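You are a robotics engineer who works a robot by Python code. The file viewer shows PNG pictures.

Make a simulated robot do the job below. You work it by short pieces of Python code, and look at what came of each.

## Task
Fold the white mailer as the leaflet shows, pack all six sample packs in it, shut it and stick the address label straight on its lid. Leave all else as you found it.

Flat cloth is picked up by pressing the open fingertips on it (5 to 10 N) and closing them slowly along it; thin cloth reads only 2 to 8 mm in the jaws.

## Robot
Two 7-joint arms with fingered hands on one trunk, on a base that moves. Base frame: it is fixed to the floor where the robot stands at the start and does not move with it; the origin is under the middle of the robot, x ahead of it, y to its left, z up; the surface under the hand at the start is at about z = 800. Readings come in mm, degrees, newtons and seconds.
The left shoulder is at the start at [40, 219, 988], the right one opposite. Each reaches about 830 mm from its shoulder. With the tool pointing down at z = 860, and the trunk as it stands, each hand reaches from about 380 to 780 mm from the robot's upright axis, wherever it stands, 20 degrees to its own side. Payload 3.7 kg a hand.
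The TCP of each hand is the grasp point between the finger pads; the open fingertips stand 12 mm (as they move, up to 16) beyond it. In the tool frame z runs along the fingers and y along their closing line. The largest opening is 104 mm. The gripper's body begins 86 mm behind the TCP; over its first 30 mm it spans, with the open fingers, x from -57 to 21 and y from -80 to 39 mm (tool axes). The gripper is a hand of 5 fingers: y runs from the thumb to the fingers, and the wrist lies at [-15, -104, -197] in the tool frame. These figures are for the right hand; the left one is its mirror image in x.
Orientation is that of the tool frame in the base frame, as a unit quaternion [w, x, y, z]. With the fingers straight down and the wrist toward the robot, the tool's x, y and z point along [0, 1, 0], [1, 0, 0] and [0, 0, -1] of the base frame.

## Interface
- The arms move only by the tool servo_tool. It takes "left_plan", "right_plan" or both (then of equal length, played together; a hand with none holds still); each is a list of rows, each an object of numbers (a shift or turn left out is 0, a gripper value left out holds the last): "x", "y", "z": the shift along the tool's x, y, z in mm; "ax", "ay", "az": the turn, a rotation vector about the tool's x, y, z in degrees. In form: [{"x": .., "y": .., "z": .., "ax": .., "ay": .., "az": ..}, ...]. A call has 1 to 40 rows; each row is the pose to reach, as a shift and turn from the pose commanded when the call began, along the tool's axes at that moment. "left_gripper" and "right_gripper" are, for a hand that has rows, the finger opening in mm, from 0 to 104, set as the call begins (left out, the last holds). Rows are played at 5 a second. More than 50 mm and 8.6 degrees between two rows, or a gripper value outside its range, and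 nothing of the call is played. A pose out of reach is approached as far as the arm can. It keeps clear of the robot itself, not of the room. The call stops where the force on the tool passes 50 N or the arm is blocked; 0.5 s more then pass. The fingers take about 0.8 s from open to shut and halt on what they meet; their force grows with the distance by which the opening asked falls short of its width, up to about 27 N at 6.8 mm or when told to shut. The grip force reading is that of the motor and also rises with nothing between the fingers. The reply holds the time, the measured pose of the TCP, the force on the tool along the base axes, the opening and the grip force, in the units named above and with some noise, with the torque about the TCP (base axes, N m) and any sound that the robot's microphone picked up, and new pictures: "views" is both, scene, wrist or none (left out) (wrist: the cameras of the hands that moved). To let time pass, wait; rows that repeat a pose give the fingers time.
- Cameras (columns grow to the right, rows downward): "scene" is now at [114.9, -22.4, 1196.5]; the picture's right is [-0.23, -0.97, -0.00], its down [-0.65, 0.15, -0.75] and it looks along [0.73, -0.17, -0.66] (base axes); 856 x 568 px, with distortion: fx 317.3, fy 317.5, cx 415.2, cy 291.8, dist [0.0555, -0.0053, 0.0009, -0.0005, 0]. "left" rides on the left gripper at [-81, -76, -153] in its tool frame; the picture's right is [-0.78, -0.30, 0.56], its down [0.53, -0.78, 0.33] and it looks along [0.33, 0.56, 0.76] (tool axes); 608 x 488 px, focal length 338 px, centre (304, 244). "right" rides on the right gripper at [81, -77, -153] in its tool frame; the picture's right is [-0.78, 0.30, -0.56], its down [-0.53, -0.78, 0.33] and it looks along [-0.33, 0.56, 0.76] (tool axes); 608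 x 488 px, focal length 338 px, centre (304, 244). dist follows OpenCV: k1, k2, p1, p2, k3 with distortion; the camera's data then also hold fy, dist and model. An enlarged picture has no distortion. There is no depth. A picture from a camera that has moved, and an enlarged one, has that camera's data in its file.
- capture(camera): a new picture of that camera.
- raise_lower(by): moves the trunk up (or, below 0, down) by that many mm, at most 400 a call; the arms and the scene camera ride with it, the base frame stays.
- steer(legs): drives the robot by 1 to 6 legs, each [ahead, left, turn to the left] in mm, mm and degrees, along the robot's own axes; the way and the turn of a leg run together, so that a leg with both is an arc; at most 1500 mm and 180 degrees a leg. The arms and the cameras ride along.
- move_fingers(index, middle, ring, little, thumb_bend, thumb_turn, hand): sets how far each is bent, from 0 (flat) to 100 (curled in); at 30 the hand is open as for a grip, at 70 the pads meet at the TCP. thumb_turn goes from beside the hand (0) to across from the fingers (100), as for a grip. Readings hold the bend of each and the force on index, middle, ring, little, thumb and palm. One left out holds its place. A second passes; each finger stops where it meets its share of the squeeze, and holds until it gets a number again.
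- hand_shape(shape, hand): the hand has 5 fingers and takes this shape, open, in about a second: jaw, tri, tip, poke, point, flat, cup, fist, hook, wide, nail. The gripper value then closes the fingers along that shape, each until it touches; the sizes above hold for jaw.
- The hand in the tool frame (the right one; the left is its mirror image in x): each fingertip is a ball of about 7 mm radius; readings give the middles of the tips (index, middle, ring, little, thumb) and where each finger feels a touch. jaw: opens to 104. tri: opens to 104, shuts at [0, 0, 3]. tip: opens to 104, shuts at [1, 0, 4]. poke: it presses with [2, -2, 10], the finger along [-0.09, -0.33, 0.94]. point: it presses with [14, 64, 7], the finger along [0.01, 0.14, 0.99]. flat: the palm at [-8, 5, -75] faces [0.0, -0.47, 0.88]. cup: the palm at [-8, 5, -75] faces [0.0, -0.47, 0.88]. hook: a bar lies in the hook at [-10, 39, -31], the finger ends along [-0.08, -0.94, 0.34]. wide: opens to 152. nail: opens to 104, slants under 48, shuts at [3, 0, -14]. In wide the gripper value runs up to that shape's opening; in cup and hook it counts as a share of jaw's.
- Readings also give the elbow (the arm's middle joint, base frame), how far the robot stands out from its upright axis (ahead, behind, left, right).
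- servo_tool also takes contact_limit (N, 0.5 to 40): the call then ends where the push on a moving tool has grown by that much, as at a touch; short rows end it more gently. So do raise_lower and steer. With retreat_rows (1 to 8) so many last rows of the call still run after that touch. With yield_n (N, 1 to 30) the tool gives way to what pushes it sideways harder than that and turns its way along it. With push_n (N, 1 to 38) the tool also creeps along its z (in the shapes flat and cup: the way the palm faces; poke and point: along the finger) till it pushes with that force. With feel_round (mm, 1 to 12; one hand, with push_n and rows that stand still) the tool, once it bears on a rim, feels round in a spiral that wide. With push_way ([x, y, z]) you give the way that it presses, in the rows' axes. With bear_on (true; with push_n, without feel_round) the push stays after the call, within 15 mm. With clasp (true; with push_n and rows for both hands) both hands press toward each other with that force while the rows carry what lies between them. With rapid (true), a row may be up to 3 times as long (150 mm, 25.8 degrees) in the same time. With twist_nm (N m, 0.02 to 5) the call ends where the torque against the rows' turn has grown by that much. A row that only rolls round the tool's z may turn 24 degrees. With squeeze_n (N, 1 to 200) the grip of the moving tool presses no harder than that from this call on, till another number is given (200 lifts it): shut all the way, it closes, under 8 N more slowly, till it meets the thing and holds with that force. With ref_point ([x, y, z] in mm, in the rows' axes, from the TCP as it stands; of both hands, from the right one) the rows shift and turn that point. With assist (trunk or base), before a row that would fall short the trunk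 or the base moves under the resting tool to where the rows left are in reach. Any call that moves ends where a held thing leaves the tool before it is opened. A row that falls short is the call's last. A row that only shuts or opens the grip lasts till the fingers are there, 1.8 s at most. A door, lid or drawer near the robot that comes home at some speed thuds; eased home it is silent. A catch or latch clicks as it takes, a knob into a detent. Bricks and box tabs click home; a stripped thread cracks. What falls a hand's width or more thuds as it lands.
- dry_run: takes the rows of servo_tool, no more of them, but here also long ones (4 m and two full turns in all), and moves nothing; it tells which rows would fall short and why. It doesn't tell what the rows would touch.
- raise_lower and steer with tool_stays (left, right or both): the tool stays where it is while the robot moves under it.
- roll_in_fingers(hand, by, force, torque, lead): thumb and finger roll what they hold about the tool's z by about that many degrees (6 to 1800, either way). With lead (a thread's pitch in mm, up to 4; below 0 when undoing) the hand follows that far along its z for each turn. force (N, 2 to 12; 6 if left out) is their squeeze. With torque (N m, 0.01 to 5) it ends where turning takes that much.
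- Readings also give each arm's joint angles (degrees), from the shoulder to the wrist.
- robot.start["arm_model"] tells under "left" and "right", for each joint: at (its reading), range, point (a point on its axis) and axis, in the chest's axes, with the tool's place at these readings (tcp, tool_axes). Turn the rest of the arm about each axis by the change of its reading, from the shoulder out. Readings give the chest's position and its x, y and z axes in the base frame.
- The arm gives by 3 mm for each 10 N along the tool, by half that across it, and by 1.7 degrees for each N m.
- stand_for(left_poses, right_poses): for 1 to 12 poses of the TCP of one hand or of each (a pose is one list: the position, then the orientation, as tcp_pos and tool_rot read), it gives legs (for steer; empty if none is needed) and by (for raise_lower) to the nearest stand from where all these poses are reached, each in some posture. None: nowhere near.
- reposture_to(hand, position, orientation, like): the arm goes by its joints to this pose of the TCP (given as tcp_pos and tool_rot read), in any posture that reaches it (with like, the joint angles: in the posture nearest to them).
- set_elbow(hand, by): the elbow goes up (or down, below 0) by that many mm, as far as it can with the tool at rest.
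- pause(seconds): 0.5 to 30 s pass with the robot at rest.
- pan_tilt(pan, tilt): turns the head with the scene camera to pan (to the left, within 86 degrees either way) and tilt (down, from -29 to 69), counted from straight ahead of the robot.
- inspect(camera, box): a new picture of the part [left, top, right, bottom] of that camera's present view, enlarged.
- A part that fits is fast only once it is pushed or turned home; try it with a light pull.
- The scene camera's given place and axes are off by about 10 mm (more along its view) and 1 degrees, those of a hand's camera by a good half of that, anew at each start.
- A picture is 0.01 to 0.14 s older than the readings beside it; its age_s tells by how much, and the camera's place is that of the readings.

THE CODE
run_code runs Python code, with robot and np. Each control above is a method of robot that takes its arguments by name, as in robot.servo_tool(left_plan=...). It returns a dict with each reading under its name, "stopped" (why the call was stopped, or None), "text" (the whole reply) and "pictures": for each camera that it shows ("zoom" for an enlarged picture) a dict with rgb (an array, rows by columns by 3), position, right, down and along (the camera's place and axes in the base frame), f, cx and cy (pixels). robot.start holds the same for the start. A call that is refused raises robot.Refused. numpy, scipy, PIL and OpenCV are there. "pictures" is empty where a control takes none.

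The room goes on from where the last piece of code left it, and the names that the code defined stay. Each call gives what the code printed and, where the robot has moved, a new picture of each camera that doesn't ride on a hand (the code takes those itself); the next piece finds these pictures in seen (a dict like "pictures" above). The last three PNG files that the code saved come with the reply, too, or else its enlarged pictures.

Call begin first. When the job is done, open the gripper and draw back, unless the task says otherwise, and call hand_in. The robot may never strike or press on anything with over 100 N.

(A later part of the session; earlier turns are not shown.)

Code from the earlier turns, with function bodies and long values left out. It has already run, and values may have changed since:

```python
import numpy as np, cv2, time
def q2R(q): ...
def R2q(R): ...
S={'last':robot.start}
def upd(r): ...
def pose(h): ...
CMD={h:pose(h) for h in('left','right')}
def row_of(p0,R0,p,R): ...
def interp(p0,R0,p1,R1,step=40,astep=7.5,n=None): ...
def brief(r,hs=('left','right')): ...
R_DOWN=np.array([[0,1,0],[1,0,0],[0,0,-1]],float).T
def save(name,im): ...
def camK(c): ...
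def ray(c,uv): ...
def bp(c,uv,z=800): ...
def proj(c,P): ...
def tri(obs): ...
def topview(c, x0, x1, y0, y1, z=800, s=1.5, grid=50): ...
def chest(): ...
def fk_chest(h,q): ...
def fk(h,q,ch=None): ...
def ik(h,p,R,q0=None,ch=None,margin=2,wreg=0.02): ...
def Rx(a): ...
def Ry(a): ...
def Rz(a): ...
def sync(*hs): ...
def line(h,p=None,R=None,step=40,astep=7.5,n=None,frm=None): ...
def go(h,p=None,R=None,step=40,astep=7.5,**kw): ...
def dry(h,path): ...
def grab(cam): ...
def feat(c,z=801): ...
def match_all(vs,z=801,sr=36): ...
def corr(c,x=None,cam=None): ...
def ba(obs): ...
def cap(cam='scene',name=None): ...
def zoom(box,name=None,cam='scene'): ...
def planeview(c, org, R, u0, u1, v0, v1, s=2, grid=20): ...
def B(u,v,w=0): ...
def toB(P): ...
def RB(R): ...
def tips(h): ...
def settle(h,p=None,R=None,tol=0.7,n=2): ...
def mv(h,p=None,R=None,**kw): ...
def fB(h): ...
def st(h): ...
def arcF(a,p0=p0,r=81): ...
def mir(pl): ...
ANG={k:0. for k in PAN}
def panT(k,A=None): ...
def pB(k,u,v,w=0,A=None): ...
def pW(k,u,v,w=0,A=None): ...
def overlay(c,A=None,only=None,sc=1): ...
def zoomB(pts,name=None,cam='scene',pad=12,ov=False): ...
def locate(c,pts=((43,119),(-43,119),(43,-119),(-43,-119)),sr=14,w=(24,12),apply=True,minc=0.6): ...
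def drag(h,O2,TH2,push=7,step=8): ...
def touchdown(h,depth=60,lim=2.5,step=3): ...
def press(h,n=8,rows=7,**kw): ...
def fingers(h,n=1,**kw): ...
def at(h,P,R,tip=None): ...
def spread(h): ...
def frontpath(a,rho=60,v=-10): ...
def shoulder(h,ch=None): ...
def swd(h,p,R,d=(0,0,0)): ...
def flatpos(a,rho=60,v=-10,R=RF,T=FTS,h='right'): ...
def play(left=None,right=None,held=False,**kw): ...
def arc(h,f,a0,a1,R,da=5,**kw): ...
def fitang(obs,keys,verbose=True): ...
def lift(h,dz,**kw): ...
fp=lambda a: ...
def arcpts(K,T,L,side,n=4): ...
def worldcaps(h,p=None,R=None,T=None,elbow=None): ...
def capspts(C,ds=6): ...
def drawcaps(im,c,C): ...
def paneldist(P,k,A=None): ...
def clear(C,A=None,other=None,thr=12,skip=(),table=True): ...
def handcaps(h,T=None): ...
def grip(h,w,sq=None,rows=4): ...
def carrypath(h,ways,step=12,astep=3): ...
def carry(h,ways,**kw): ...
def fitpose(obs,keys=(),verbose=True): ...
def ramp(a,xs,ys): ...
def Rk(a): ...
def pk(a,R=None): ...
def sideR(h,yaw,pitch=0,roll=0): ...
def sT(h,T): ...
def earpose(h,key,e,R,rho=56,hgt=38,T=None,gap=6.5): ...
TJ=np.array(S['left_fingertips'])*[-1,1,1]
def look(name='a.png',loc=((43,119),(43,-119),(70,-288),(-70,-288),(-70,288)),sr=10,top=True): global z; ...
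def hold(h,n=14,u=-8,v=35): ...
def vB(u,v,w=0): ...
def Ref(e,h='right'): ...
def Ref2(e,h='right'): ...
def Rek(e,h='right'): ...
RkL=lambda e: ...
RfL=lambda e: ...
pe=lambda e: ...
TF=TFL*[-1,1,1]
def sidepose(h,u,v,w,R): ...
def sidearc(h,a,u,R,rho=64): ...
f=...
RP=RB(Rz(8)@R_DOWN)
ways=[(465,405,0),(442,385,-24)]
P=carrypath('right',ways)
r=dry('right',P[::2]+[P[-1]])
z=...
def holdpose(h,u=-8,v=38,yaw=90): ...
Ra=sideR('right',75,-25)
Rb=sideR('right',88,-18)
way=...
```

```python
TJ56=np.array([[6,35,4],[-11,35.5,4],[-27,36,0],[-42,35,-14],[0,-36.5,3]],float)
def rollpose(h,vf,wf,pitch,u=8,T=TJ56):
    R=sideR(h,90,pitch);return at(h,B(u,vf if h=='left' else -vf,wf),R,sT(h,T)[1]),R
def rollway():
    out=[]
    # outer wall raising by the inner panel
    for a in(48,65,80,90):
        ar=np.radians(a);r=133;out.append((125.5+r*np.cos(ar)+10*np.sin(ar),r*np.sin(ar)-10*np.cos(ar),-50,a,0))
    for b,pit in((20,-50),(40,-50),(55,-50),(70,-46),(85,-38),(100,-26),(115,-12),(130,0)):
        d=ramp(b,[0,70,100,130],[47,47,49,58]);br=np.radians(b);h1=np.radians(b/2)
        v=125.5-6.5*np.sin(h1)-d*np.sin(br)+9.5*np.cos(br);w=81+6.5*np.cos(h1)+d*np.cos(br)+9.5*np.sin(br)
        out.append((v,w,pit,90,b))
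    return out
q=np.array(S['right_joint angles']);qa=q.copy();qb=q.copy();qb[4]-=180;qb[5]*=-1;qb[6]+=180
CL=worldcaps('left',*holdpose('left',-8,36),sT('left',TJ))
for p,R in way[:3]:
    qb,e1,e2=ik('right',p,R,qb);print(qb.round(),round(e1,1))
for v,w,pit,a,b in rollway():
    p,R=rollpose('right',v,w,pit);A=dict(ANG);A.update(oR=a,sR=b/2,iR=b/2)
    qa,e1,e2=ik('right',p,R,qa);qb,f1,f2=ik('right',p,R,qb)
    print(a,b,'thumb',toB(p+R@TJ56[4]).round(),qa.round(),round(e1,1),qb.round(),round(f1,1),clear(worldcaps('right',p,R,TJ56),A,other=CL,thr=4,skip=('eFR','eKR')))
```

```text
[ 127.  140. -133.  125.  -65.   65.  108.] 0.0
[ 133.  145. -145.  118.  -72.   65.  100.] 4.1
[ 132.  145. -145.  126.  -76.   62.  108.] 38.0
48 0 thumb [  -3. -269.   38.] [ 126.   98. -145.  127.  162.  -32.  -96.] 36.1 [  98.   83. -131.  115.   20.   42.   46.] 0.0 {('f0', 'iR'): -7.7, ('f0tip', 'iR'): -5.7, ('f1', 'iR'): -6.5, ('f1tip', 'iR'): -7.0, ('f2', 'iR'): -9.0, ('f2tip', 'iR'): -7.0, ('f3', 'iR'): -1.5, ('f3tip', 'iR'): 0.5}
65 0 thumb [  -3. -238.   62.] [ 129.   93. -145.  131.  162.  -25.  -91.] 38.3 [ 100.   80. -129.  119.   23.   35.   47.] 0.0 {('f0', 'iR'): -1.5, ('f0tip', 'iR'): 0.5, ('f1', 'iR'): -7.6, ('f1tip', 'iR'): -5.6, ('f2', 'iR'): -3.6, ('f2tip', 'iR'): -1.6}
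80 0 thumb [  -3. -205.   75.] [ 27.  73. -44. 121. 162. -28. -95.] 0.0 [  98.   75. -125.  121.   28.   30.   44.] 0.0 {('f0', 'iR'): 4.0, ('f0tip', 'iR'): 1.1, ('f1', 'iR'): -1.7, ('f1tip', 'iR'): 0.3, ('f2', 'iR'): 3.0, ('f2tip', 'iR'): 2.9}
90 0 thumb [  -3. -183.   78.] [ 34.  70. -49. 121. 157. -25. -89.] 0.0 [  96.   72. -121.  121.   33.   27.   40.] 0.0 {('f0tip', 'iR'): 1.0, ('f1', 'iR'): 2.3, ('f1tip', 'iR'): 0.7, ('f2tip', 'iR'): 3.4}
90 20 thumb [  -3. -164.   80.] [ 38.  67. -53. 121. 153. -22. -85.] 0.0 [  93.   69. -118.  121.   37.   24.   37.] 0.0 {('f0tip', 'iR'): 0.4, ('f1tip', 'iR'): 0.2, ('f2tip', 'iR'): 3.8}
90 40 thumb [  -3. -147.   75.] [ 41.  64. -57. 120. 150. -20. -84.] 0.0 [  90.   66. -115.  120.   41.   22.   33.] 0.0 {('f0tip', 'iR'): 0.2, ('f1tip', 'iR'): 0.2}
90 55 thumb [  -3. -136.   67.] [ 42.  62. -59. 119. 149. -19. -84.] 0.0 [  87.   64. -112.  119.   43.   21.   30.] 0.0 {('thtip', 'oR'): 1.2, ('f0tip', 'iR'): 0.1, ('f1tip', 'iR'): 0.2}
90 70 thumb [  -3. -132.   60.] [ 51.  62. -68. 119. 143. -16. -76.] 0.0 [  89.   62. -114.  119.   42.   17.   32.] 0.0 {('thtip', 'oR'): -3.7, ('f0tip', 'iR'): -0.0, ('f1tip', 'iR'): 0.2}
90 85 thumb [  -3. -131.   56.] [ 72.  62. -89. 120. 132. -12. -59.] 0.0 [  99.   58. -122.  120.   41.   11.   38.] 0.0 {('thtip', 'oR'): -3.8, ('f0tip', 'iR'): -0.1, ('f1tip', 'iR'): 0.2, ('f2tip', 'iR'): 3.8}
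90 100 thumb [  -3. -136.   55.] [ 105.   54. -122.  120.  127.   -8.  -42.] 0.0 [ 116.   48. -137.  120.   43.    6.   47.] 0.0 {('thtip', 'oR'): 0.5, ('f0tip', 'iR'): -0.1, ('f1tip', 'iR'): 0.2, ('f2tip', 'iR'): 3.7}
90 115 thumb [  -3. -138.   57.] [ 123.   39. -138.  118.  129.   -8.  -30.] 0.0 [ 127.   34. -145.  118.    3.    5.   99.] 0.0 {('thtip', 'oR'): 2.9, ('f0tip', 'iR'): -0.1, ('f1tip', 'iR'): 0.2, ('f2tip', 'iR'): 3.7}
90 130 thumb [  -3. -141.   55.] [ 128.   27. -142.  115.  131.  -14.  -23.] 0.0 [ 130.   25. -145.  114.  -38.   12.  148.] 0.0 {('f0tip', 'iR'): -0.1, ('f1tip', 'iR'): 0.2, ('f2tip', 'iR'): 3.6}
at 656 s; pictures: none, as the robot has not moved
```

```python
Ra=sideR('right',72,-12);Rb=sideR('right',85,-10)
way=[sidepose('right',-45,335,50,Ra),sidepose('right',-45,325,-26,Ra),sidepose('right',-45,276,-26,Ra),sidepose('right',-45,272,30,Ra),sidepose('right',-30,240,42,Ra),(sidearc('right',40,-10,Rb),Rb)]
for (p,R),a in zip(way,(0,0,0,18,25,40)):
    A=dict(ANG);A['oR']=a;print(int(swd('right',p,R)),clear(worldcaps('right',p,R,TF),A,thr=5))
r=dry('right',way+[(sidearc('right',a,0,Rb),Rb) for a in(50,70,90)])
if 'every row' in r['text']:
    p,R=holdpose('left',-8,34,80)
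    mv('left',p+[-40,60,190],R,left_gripper=90);mv('left',p+[0,0,150],R);mv('left',p+[0,0,15],R);touchdown('left',30);press('left',16,rows=8)
    for p,R in way[:3]: mv('right',p,R)
    P=line('right',*way[3],step=8)+line('right',*way[4],step=8,frm=way[3])+line('right',*way[5],step=8,frm=way[4])
    r=play(right=P+[P[-1]]*2,contact_limit=4);st('left')
    ANG['oR']=40
    z=zoomB([B(-90,-60),B(-90,-300),B(90,-60,150),B(90,-300,150)],'a.png',ov=True)
```

```text
272 {}
300 {}
276 {}
245 {('f0', 'iR'): 4.2, ('f0tip', 'iR'): 4.7, ('f1', 'iR'): 4.2}
239 {('f0', 'iR'): -1.1, ('f0tip', 'iR'): -0.2, ('f1', 'iR'): 0.5, ('f1tip', 'iR'): 1.0, ('f2', 'iR'): 3.6, ('f2tip', 'iR'): 4.2}
294 {('f0tip', 'oR'): 3.1, ('f1tip', 'oR'): 0.0, ('f2tip', 'oR'): 3.7, ('f1tip', 'sR'): 4.9}
every row is in reach
right fingertips at the last pose, as now bent (base frame): [[363.0, 263.0, 865.0], [389.0, 263.0, 863.0], [403.0, 245.0, 864.0], [413.0, 214.0, 871.0], [313.0, 238.0, 883.0]]
left at B [-66.31  75.06 200.3 ] q [90.7, 47.7, -67.5, 97.9, 121.9, -85.7, -44.5] elbow [250.2, 789.1, 1083.6] F [0.2, 0.6, -0.2] None
left at B [ -7.4  32.9 161. ] q [87.8, 36.2, -70.5, 89.3, 115.3, -81.5, -45.4] elbow [291.6, 738.6, 1070.5] F [-0.6, 0.4, -0.4] None
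left at B [-8.58 34.06 26.3 ] q [77.8, 38.6, -81.3, 90.9, 111.0, -66.8, -54.9] elbow [279.0, 752.2, 1020.1] F [-0.6, 0.3, 0.1] None
  !! ["stopped in row 7 (left hand): the force on the tool changed by as much as was asked; the commanded pose now lies on the row's line, as far along as the tool got"]
left B [-8.1 34.7 11.7] F [1.1 0.1 1.2] ff [0.1, 0.0, 0.1, 0.0, 0.7, 0.0] touch [None, None, None, None, [-0.1, -53.3, 10.7]]
left B [-8.2 32.8 11.8] F [-2.  -0.4 16.3] ff [0.1, 7.0, 0.0, 0.1, 9.0, 0.0] touch [None, [8.6, 53.1, 11.6], None, None, [-2.3, -58.2, 9.2]]
torque [0.13, -0.05, -0.14]
right at B [ -85.97 -426.16    8.8 ] q [115.8, 133.6, -123.0, 135.4, 106.1, -60.3, -54.8] elbow [-159.7, -110.6, 976.6] F [-0.2, -0.4, 0.8] None
right at B [ -86.64 -418.3   -66.  ] q [115.4, 130.1, -139.8, 129.4, 101.5, -47.4, -63.1] elbow [-149.2, -122.0, 975.6] F [0.2, 0.6, 1.1] None
right at B [ -86.   -366.77  -65.1 ] q [108.9, 114.4, -146.0, 134.0, 93.6, -27.8, -49.5] elbow [-88.4, -163.6, 1022.6] F [-0.8, 0.6, 0.2] None
t=683.8 stopped=None
 right p=[313.0, 139.5, 799.2] q=[0.021, 0.219, 0.971, 0.088] F=[-0.7, -0.4, -1.2] w=0.3 ff=[0.8, 0.1, 0.6, 0.0, 0.1, 0.1]
left B [-8.4 33.3 11.1] F [-0.6  1.1 15. ] ff [0.1, 6.9, 0.0, 0.0, 8.9, 0.0] touch [None, [7.6, 54.1, 12.2], None, None, [-3.1, -58.6, 7.6]]
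at 684 s; pictures: scene, a.png
```

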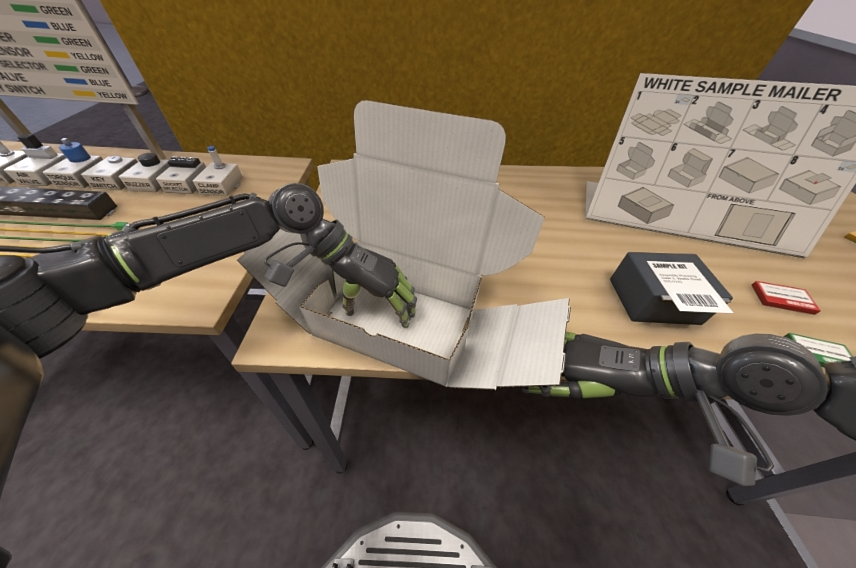

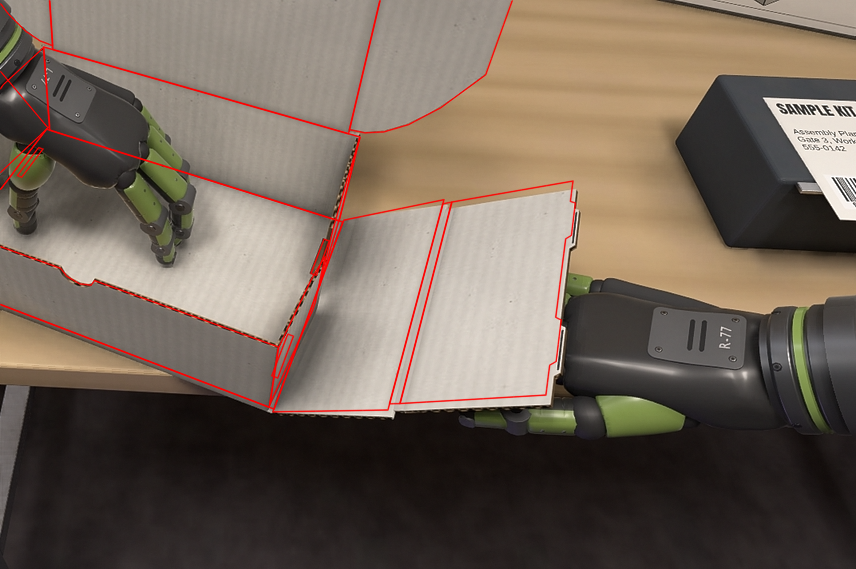

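```python
f=lambda a:sidearc('right',a,ramp(a,[40,55],[-10,0]),Rb)
for a0,a1 in((40,65),(65,80),(80,90)):
    r=arc('right',f,a0,a1,Rb,da=4,contact_limit=2.5)
    if r['stopped']:break
ANG['oR']=a1
z=zoomB([B(-90,-60),B(-90,-250),B(90,-60,170),B(90,-250,170)],'a.png',ov=True);cap('left','b.png')
arc('right',f,86,48,Rb,da=5)
sync('right');go('right',CMD['right'][0]+vB(0,-90,10),step=20,quiet=True)
mv('right',[400,-20,1000],Rz(60)@R_DOWN)
ANG['oR']=54
```

```text
65 meanF [-0.3  -1.63 -1.56] ff [0.0, 1.9, 0.0, 0.1, 0.0, 0.0] None
80 meanF [ 0.89 -2.    0.05] ff [0.1, 1.6, 0.0, 0.1, 0.1, 0.0] None
90 meanF [-0.07 -1.39 -0.75] ff [0.0, 1.7, 0.0, 0.0, 0.1, 0.0] None
48 meanF [ 0.15  0.03 -0.17] ff [0.0, 0.0, 0.0, 0.0, 0.0, 0.0] None
right at B [ 105.45 -401.12  197.2 ] q [109.2, 80.7, -89.9, 97.2, 120.1, -80.1, -40.7] elbow [87.8, -179.9, 1105.1] F [0.2, 0.9, 0.0] None
at 697 s; pictures: scene, a.png, b.png
```

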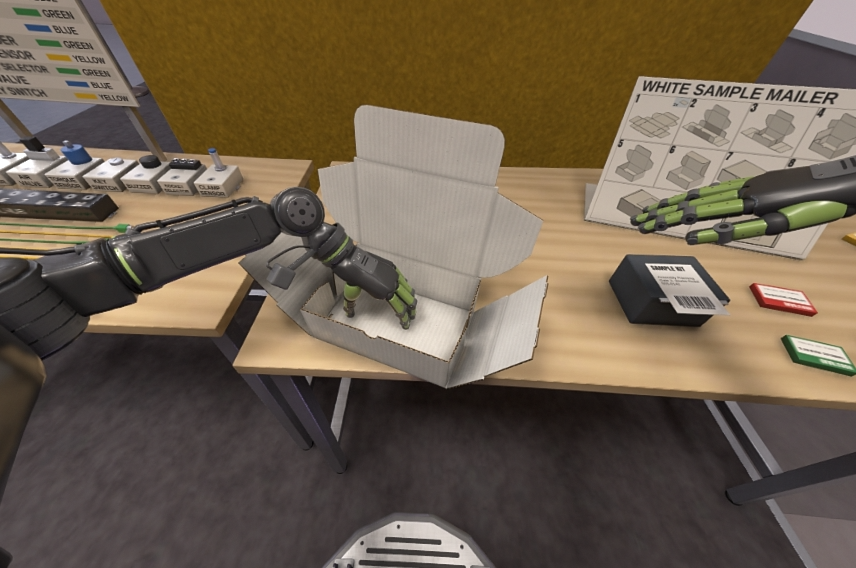

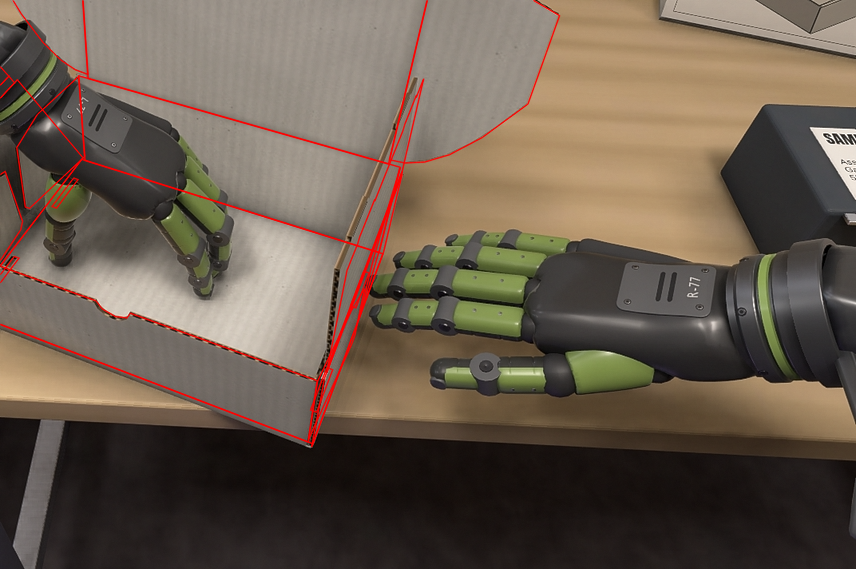

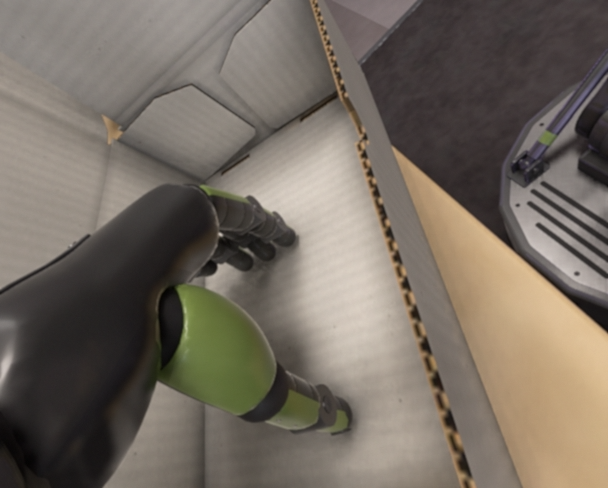

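```python
lift('left',140)
RP=RB(Rz(-8)@R_DOWN)
mv('left',B(-70,34,150),RP,left_gripper=50);mv('left',B(-85,34,135),RP);mv('left',B(-84,34,55),RP)
ways=[(472,368,0)]
P=carrypath('left',ways);r=dry('left',P[::2]+[P[-1]])
if 'every row' in r['text']:
    sync('left');grip('left',0,sq=20);carry('left',ways,step=6,astep=2);grip('left',45);lift('left',110)
    mv('left',[400,680,1020],Rz(-60)@R_DOWN)
    z=zoomB([B(-120,230),B(-120,-230),B(100,200,250),B(100,-200,250),B(0,-220,150),B(0,220,150)],'b.png',ov=True)
```

```text
left at B [-71.95  35.87 149.2 ] q [100.3, 50.6, -86.0, 131.3, 72.6, -72.9, 57.2] elbow [236.8, 798.8, 1122.5] F [-0.6, 0.2, -0.2] None
left at B [-85.75  33.96 136.  ] q [98.6, 52.3, -86.7, 135.0, 69.7, -72.5, 58.8] elbow [229.9, 808.4, 1113.7] F [-0.6, 0.3, 0.0] None
left at B [-83.81  34.78  55.5 ] q [86.7, 52.3, -92.6, 135.6, 52.5, -67.9, 62.8] elbow [231.0, 809.4, 1068.3] F [0.1, -0.4, 0.6] None
every row is in reach
left fingertips at the last pose, as now bent (base frame): [[418.0, 392.0, 856.0], [420.0, 409.0, 856.0], [423.0, 425.0, 859.0], [427.0, 439.0, 873.0], [354.0, 407.0, 857.0]]
left width 0.1 ff [14.9, 3.6, 2.6, 0.1, 20.9, 0.0] F [-0.1, 0.0, -0.7]
t=713.2 stopped=None
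 left p=[387.1, 402.7, 858.4] q=[-0.001, 0.755, 0.656, -0.001] F=[0.0, -0.6, 0.2] w=0.1 ff=[13.8, 4.0, 3.9, 0.0, 21.8, 0.0]
left width 44.3 ff [0.0, 0.0, 0.0, 0.0, 0.1, 0.0] F [0.2, -0.9, 0.2]
left at B [-70.9 312.8 218.3] q [90.4, 77.2, -64.5, 101.1, 115.4, -83.6, -30.9] elbow [110.4, 875.9, 1092.0] F [-0.7, 0.0, 0.3] None
at 720 s; pictures: scene, b.png
```

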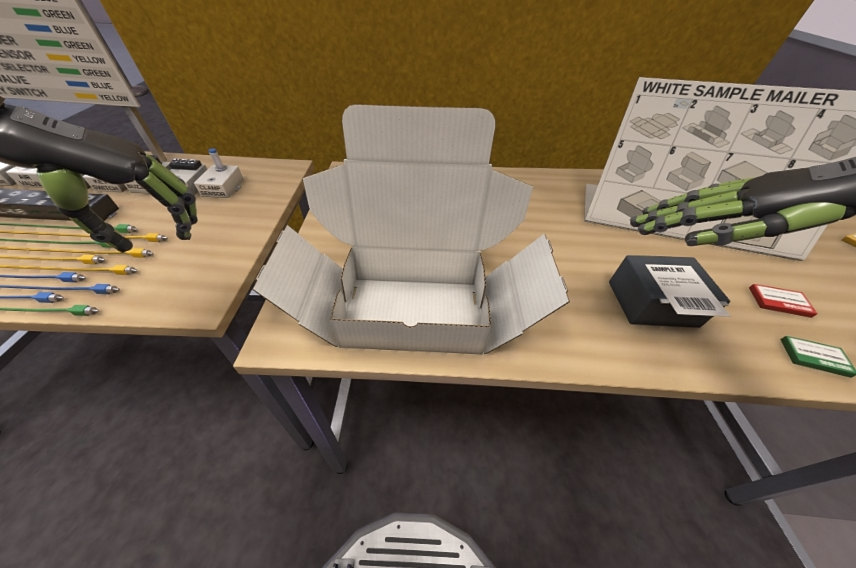

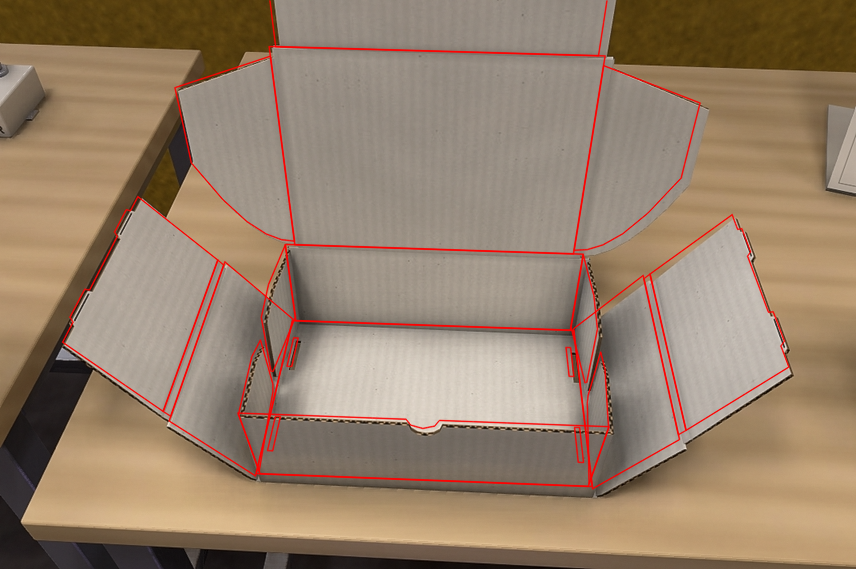

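```python
fitpose([(z,'base',(43,119),(296,354)),(z,'base',(43,-119),(574,366)),(z,'oR',(-82.5,-125.5),(597,493)),(z,'oL',(-82.5,125.5),(258,477)),(z,'F',(-162,11),(409,422)),(z,'F',(-162,-11),(443,424)),(z,'F',(-162,122.5),(240,415)),(z,'F',(-162,-122.5),(612,429)),
(z,'K',(160.5,122.5),(289,245)),(z,'K',(160.5,-122.5),(589,257)),(z,'lid',(319.5,114.5),(273,46)),(z,'lid',(319.5,-114.5),(613,58)),(z,'iL',(-75.5,292),(64,344)),(z,'iL',(75.5,292),(138,198)),(z,'iR',(-75.5,-292),(792,372)),(z,'iR',(75.5,-292),(735,216))],keys=('F','K','lid','oL','oR'))
save('a.png',overlay(z))
q=np.array(S['right_joint angles']);qa=q.copy();qb=q.copy();qb[4]-=180;qb[5]*=-1;qb[6]+=180
for v,w,pit,a,b in rollway():
    p,R=rollpose('right',v,w,pit);A=dict(ANG);A.update(oR=a,sR=b/2,iR=b/2)
    qa,e1,e2=ik('right',p,R,qa);qb,f1,f2=ik('right',p,R,qb)
    print(a,b,qa.round(),round(e1,1),qb.round(),round(f1,1),clear(worldcaps('right',p,R,TJ56,fk('right',qb)[2][3]),A,thr=25,skip=('eFR','eKR','iR','sR','oR')))
```

```text
{'O': array([469.01, 364.85, 802.5 ]), 'TH': np.float64(-0.50287349763996)} {'F': np.float64(86.7), 'K': np.float64(82.6), 'lid': np.float64(0.3), 'oL': np.float64(52.7), 'oR': np.float64(55.0)} res [-0.1 -0.7 -0.1 -1.1 -1.1  0.3 -0.2  0.7 -0.  -0.3 -0.6 -0.8  0.7 -0.7  0.8  1.7  0.2  0.4 -0.9 -0.1  1.3  1.3 -1.6  0.2 -0.8  0.6  1.9  0.7 -0.3 -1.1  0.8
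  0.5]
48 0 [  55.   54.  -64.   65.  162.  -82. -100.] 0.0 [ 58.  55. -69.  65. -15.  81.  78.] 0.0 {('wrist', 'disp'): -5.0, ('flange', 'disp'): 11.5, ('fore', 'disp'): 5.0}
65 0 [ 57.  55. -63.  72. 162. -76. -96.] 0.0 [ 60.  56. -69.  72. -15.  75.  82.] 0.0 {('wrist', 'disp'): 19.1}
80 0 [ 58.  54. -64.  77. 161. -70. -94.] 0.0 [ 61.  55. -69.  77. -16.  69.  84.] 0.0 {}
90 0 [ 59.  53. -64.  80. 160. -66. -92.] 0.0 [ 62.  54. -70.  80. -16.  66.  85.] 0.0 {}
90 20 [ 59.  52. -65.  81. 160. -63. -92.] 0.0 [ 62.  52. -70.  81. -17.  63.  86.] 0.0 {}
90 40 [ 59.  50. -65.  82. 159. -61. -92.] 0.0 [ 62.  51. -71.  82. -17.  60.  86.] 0.0 {}
90 55 [ 58.  49. -66.  82. 158. -60. -92.] 0.0 [ 61.  49. -71.  82. -18.  59.  85.] 0.0 {}
90 70 [ 60.  48. -68.  83. 155. -58. -89.] 0.0 [ 63.  49. -73.  83. -21.  57.  88.] 0.0 {}
90 85 [ 65.  49. -73.  86. 148. -55. -83.] 0.0 [ 69.  49. -78.  86. -28.  54.  95.] 0.0 {}
90 100 [ 74.  48. -80.  88. 137. -54. -71.] 0.0 [ 78.  48. -85.  88. -39.  52. 106.] 0.0 {}
90 115 [ 83.  44. -88.  90. 125. -55. -57.] 0.0 [ 87.  44. -94.  90. -51.  53. 120.] 0.0 {}
90 130 [ 90.  40. -94.  90. 116. -58. -47.] 0.0 [  94.   39. -100.   90.  -60.   55.  131.] 0.0 {}
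at 720 s; pictures: a.png
```

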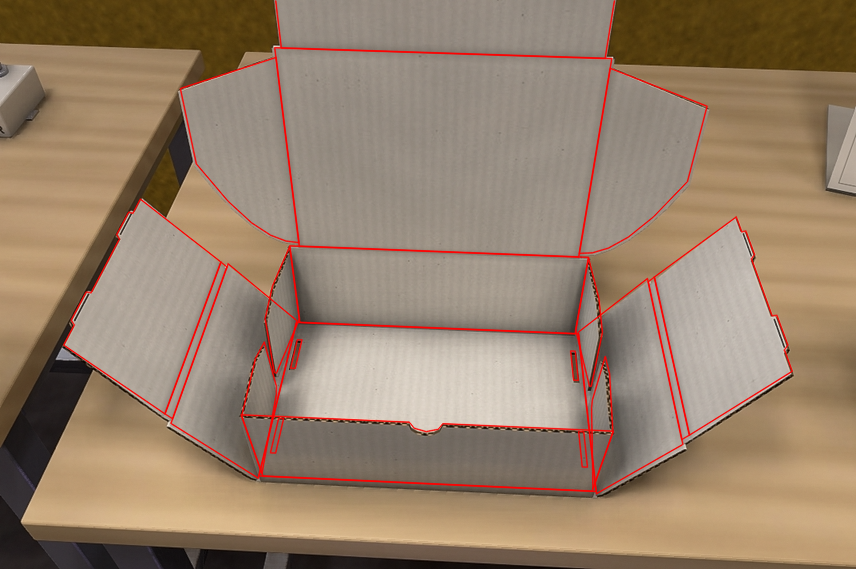

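```python
p,R=holdpose('left',-8,36,85)
mv('left',p+[-20,40,190],R,left_gripper=80);mv('left',p+[0,0,150],R);mv('left',p+[0,0,15],R);touchdown('left',30);press('left',16,rows=8)
Rn=sideR('right',88,10)
p1,_=sidepose('right',36,118,105,Rn);p2,_=sidepose('right',36,118,80,Rn)
print(clear(worldcaps('right',p2,Rn,TF),other=worldcaps('left'),thr=12))
mv('right',p1+[0,-60,90],Rn);mv('right',p1,Rn)
r=go('right',p2,Rn,step=2,contact_limit=1.5,quiet=True);st('right');print(toB(tips('right')))
z=zoomB([B(-90,-60),B(-90,-210),B(90,-60,170),B(90,-210,170)],'a.png',ov=True)
lift('right',30);go('right',CMD['right'][0]+[0,-80,70],quiet=True)
z=zoomB([B(-120,230),B(-120,-230),B(100,200,250),B(100,-200,250),B(0,-220,150),B(0,220,150)],'b.png',ov=True)
```

```text
left at B [-28.48  76.8  201.3 ] q [93.4, 42.0, -72.7, 95.7, 113.5, -75.9, -29.7] elbow [270.7, 764.1, 1102.2] F [0.6, 0.0, -0.7] None
left at B [ -9.14  37.47 161.7 ] q [89.7, 35.7, -74.9, 92.1, 108.6, -71.3, -29.6] elbow [293.2, 735.5, 1085.9] F [-0.1, -0.1, 0.4] None
left at B [-6.73 36.99 25.3 ] q [75.2, 36.3, -79.4, 92.4, 99.4, -59.5, -35.9] elbow [282.5, 739.9, 1014.3] F [0.4, 0.0, 0.8] None
  !! ["stopped in row 7 (left hand): the force on the tool changed by as much as was asked; the commanded pose now lies on the row's line, as far along as the tool got"]
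left B [-5.4 35.  11.8] F [ 0.3 -0.4  0.2] ff [0.0, 0.0, 0.0, 0.1, 0.5, 0.0] touch [None, None, None, None, [-4.0, -52.9, 10.9]]
left B [-3.5 35.8 12.7] F [-0.8  6.3 18.7] ff [5.7, 0.2, 0.1, 0.0, 12.4, 0.0] touch [[-10.2, 42.8, 12.3], None, None, None, [-5.2, -51.8, 11.0]]
torque [0.45, 0.12, -0.01]
{('f0tip', 'eKR'): 5.9, ('f1', 'eKR'): 7.5, ('f1tip', 'eKR'): -2.4, ('f2tip', 'eKR'): -1.9, ('th', 'iR'): 7.5, ('f3', 'wR'): 10.0, ('f3tip', 'wR'): 6.9}
right at B [  23.08 -283.56  194.1 ] q [105.2, 48.9, -90.2, 74.3, 120.5, -89.9, -58.3] elbow [238.3, -95.0, 1137.1] F [-0.3, 0.5, -1.2] None
right at B [  22.67 -225.26  103.8 ] q [95.1, 46.5, -91.7, 83.0, 114.6, -75.7, -53.7] elbow [253.9, -86.0, 1106.6] F [-0.4, -0.1, 0.8] None
right B [  21.7 -223.1   78.6] F [-0.6 -0.5 -0.3] ff [0.0, 0.1, 0.1, 0.2, 0.0, 0.0] touch [None, [-6.0, 113.8, -17.9], None, None, None]
[[  12.39 -123.34   86.18]
 [  35.64 -115.03   79.  ]
 [  58.19 -123.77   85.59]
 [  77.59 -145.09  101.  ]
 [ -16.17 -159.42  115.34]]
at 743 s; pictures: scene, a.png, b.png
```

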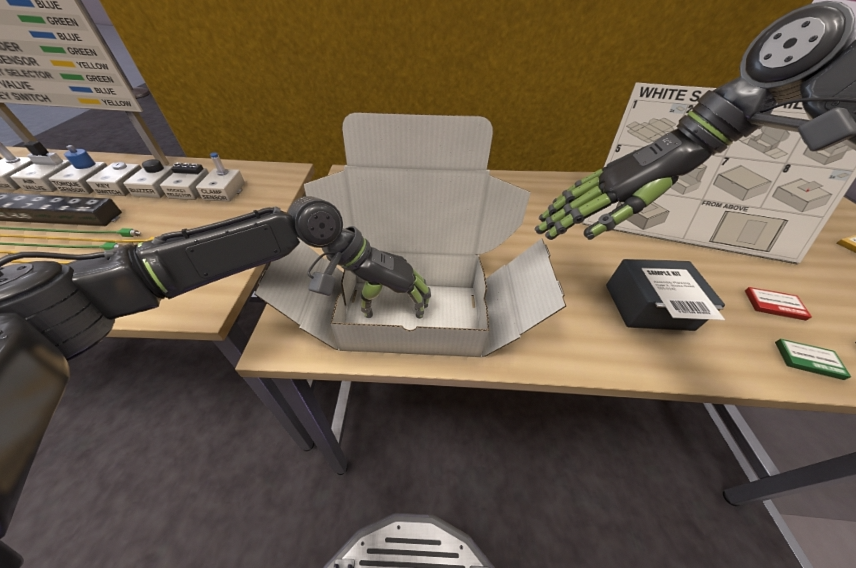

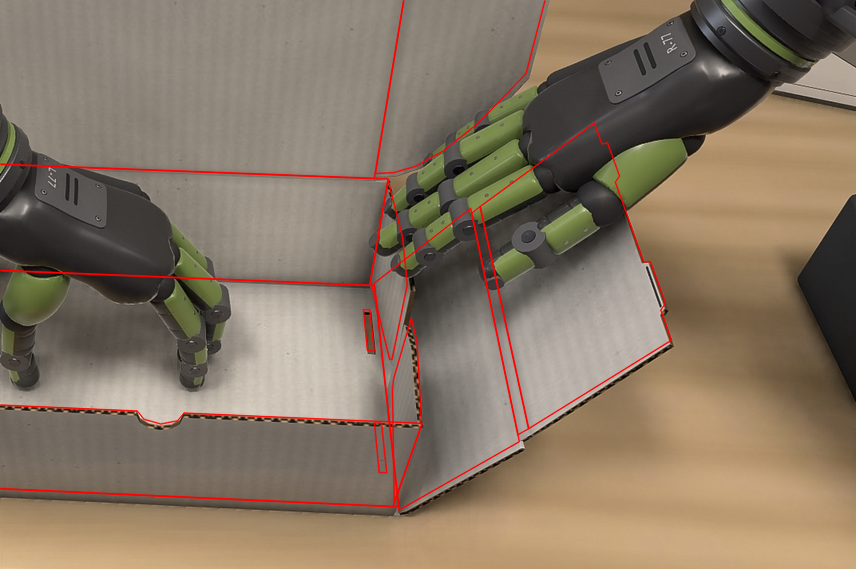

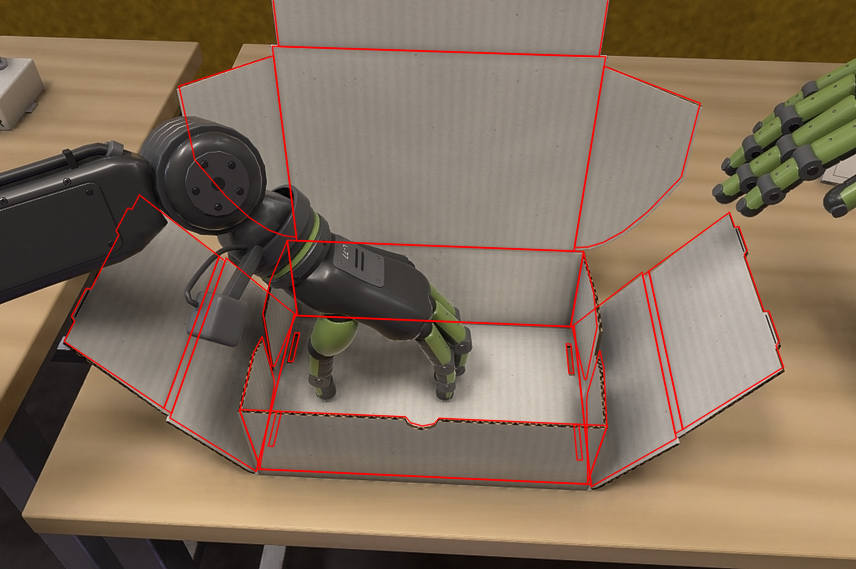

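```python
upd(robot.hand_shape(shape='jaw',hand='right'))
grip('right',56,sq=200,rows=5);TJ56=np.array(S['right_fingertips']);print(TJ56)
def thumbpose(h,vt,wt,pitch,T,u=-4):
    R=sideR(h,90,pitch);return at(h,B(u,vt if h=='left' else -vt,wt),R,sT(h,T)[4]),R
def fingpose(h,vf,wf,pitch,T,u=-4):
    R=sideR(h,90,pitch);p=at(h,B(0,vf if h=='left' else -vf,wf),R,sT(h,T)[1]);
    return p+vB(u-toB(p+R@sT(h,T)[4])[0],0),R
def poly(h,ways,step=6,astep=3):
    P=[];frm=CMD[h]
    for w in ways: P+=line(h,*w,step=step,astep=astep,frm=frm);frm=(np.array(w[0],float),w[1])
    return P
h='right'
W1=[fingpose(h,285,110,-40,TJ56)]
W2=[fingpose(h,215,112,-42,TJ56),fingpose(h,160,128,-42,TJ56),fingpose(h,136,132,-42,TJ56)]
W3=[fingpose(h,117,134,-42,TJ56),fingpose(h,100,127,-42,TJ56),fingpose(h,89,117,-42,TJ56),thumbpose(h,135.5,61,-42,TJ56)]
W4=[thumbpose(h,135.5,58,-30,TJ56),thumbpose(h,135.5,56,-18,TJ56)]
W5=[thumbpose(h,135.5,54,-8,TJ56),thumbpose(h,135.5,50,0,TJ56)]
for p,R in W1+W5: print(clear(worldcaps(h,p,R,TJ56),other=worldcaps('left'),thr=20,skip=('eFR','eKR','iR','sR','oR')))
r=dry(h,W1+W2+W3+W4+W5)
if 'every row' in r['text']:
    mv(h,W1[0][0]+[0,-15,60],W1[0][1]);mv(h,*W1[0])
    r=play(right=poly(h,W2),contact_limit=4);print(S['right_joint angles'],S['right_elbow'])
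    ANG['oR']=88
    z=zoomB([B(-90,-40),B(-90,-230),B(90,-40,190),B(90,-230,190)],'a.png',ov=True);cap('left','b.png')
```

```text
right width 56.0 ff [0.1, 0.1, 0.0, 0.1, 0.0, 0.0] F [-0.8, 0.2, -0.4]
[[  6.4  34.6   4. ]
 [-10.9  35.1   4.1]
 [-27.3  36.   -0.6]
 [-43.1  37.9 -12.6]
 [ -0.2 -36.    3.2]]
{('th', 'disp'): 17.2}
{}
{('f1', 'other'): 13.3, ('f1tip', 'other'): 15.3, ('f2', 'other'): 18.3}
every row is in reach
right fingertips at the last pose, as now bent (base frame): [[459.0, 300.0, 852.0], [476.0, 300.0, 852.0], [492.0, 300.0, 856.0], [508.0, 302.0, 868.0], [464.0, 229.0, 853.0]]
right at B [  -3.51 -329.7   150.8 ] q [70.6, 61.4, -67.6, 61.3, 156.5, -91.4, -90.2] elbow [181.1, -140.1, 1040.4] F [0.0, 0.1, 0.5] None
right at B [  -3.95 -314.     89.6 ] q [55.8, 56.6, -53.0, 60.3, 147.9, -90.7, -92.9] elbow [183.1, -127.9, 998.9] F [0.0, -0.7, 0.0] None
t=757.2 stopped=None
 right p=[465.0, 202.0, 915.1] q=[0.004, 0.003, 0.934, 0.358] F=[-0.1, 0.2, -0.4] w=57.0 ff=[0.0, 0.5, 0.0, 0.0, 0.0, 0.0]
[52.0, 49.6, -49.2, 82.4, 140.7, -68.7, -79.2] [200.6, -102.3, 966.4]
at 757 s; pictures: scene, a.png, b.png
```

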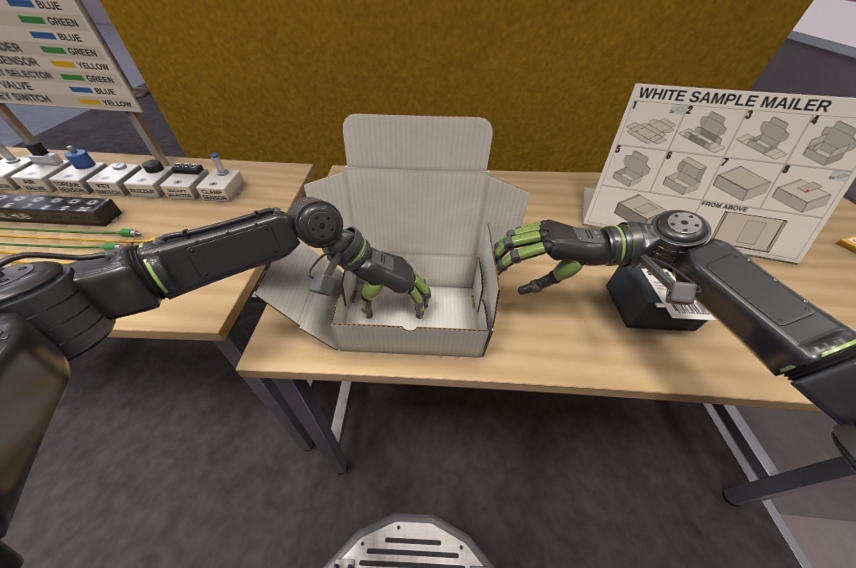

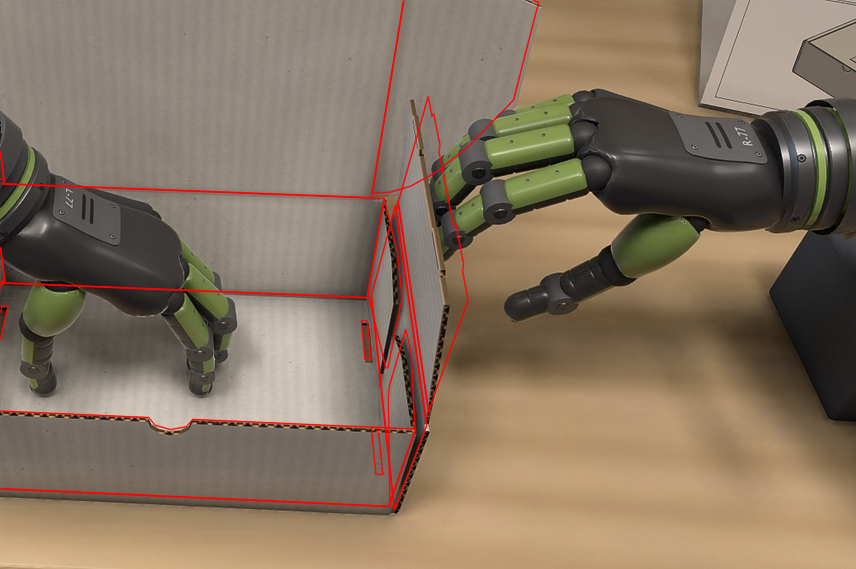

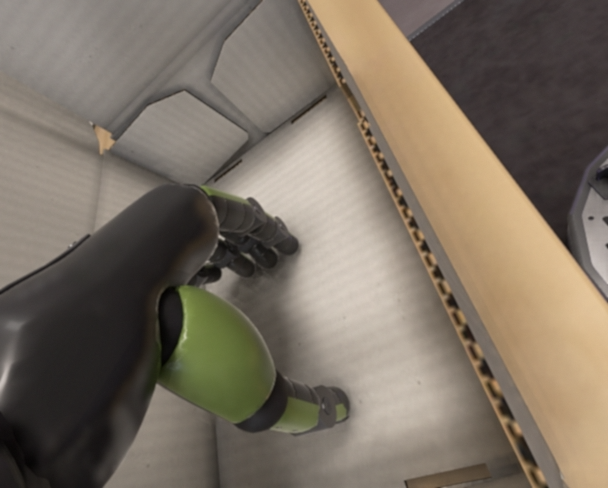

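```python
def seg(h,W,lim=5,**kw):
    P=poly(h,W,step=4,astep=2.5);r=play(**{h:P+[P[-1]]*2},contact_limit=lim,quiet=True,**kw);st(h);print('thumb',toB(tips(h))[4].round(1),'mid',toB(tips(h))[1].round(1),r['stopped']);return r
r=seg(h,W3)
ANG.update(oR=90,sR=38,iR=35)
z=zoomB([B(-90,-20),B(-90,-200),B(90,-20,160),B(90,-200,160)],'a.png',ov=True);cap('left','b.png');cap('right','c.png');
```

```text
right B [  -3.4 -110.    89.4] F [-0.5 -1.8  1.4] ff [0.0, 2.0, 0.0, 0.0, 0.6, 0.0] touch [None, [-8.6, 34.7, 13.0], None, None, [0.1, -31.1, 7.9]]
thumb [  -3.1 -134.5   62.8] mid [  7.3 -81.2 110. ] None
at 761 s; pictures: scene, a.png, b.png, c.png
```

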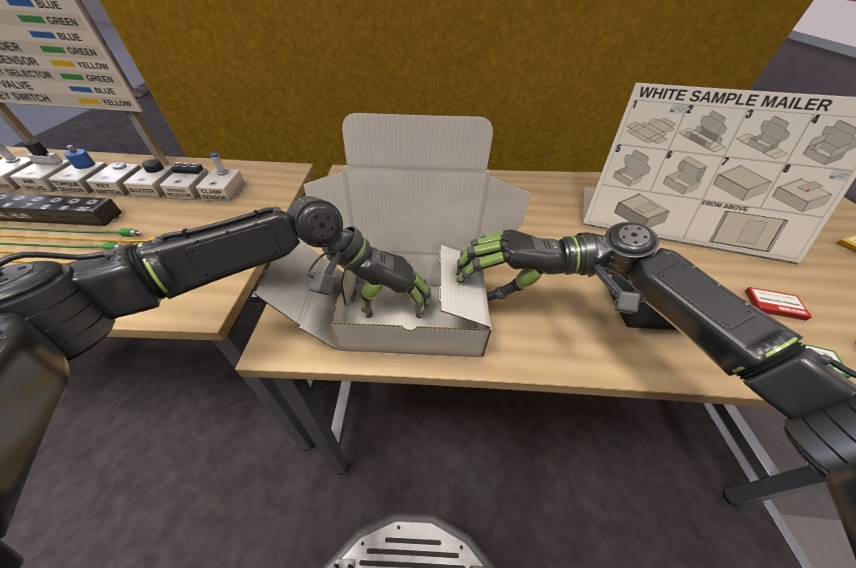

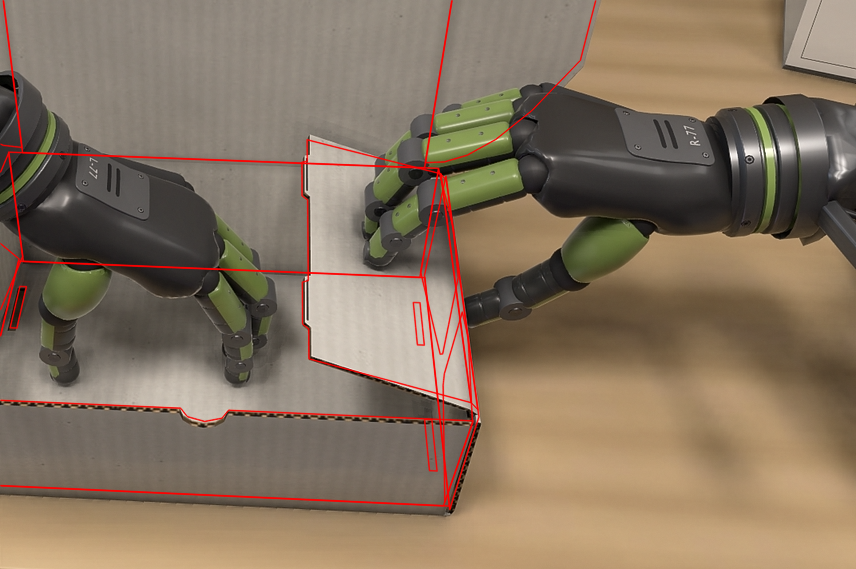

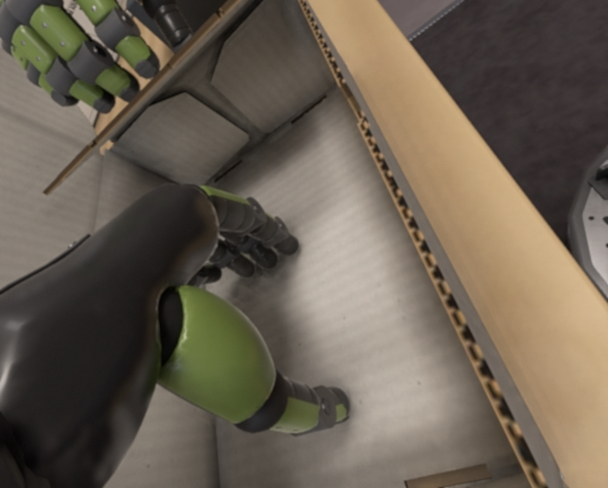

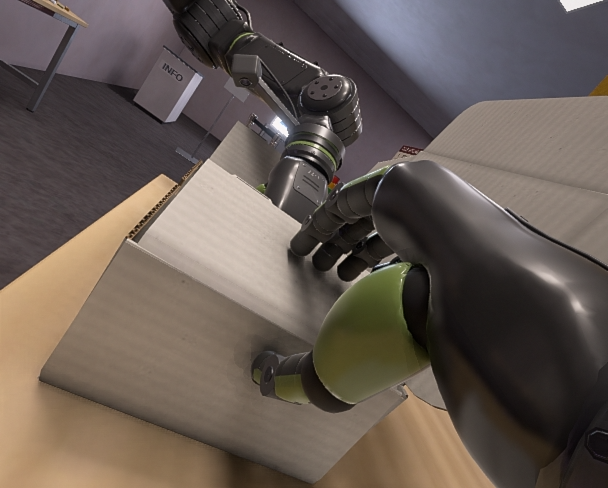

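```python
r=seg(h,W4)
cap('left','a.png')
if not r['stopped']: r=seg(h,W5)
ANG.update(oR=90,sR=68,iR=62)
z=zoomB([B(-90,-20),B(-90,-200),B(90,-20,160),B(90,-200,160)],'b.png',ov=True);cap('left','c.png');
```

```text
right B [  -2.1 -102.5   70.8] F [0.5 0.9 2.2] ff [0.0, 1.7, 0.1, 0.0, 0.1, 0.0] touch [None, [-8.9, 34.5, 12.2], None, None, None]
thumb [  -1.9 -135.7   56.5] mid [  8.6 -67.5  78.3] None
right B [ -2.9 -98.4  55. ] F [-0.7 -1.1  1.8] ff [0.0, 1.8, 0.0, 0.0, 1.1, 0.0] touch [None, [-10.6, 34.3, 11.8], None, None, [-0.1, -28.8, 3.0]]
thumb [  -2.9 -134.4   51.7] mid [  9.  -63.6  51.2] None
at 767 s; pictures: scene, a.png, b.png, c.png
```

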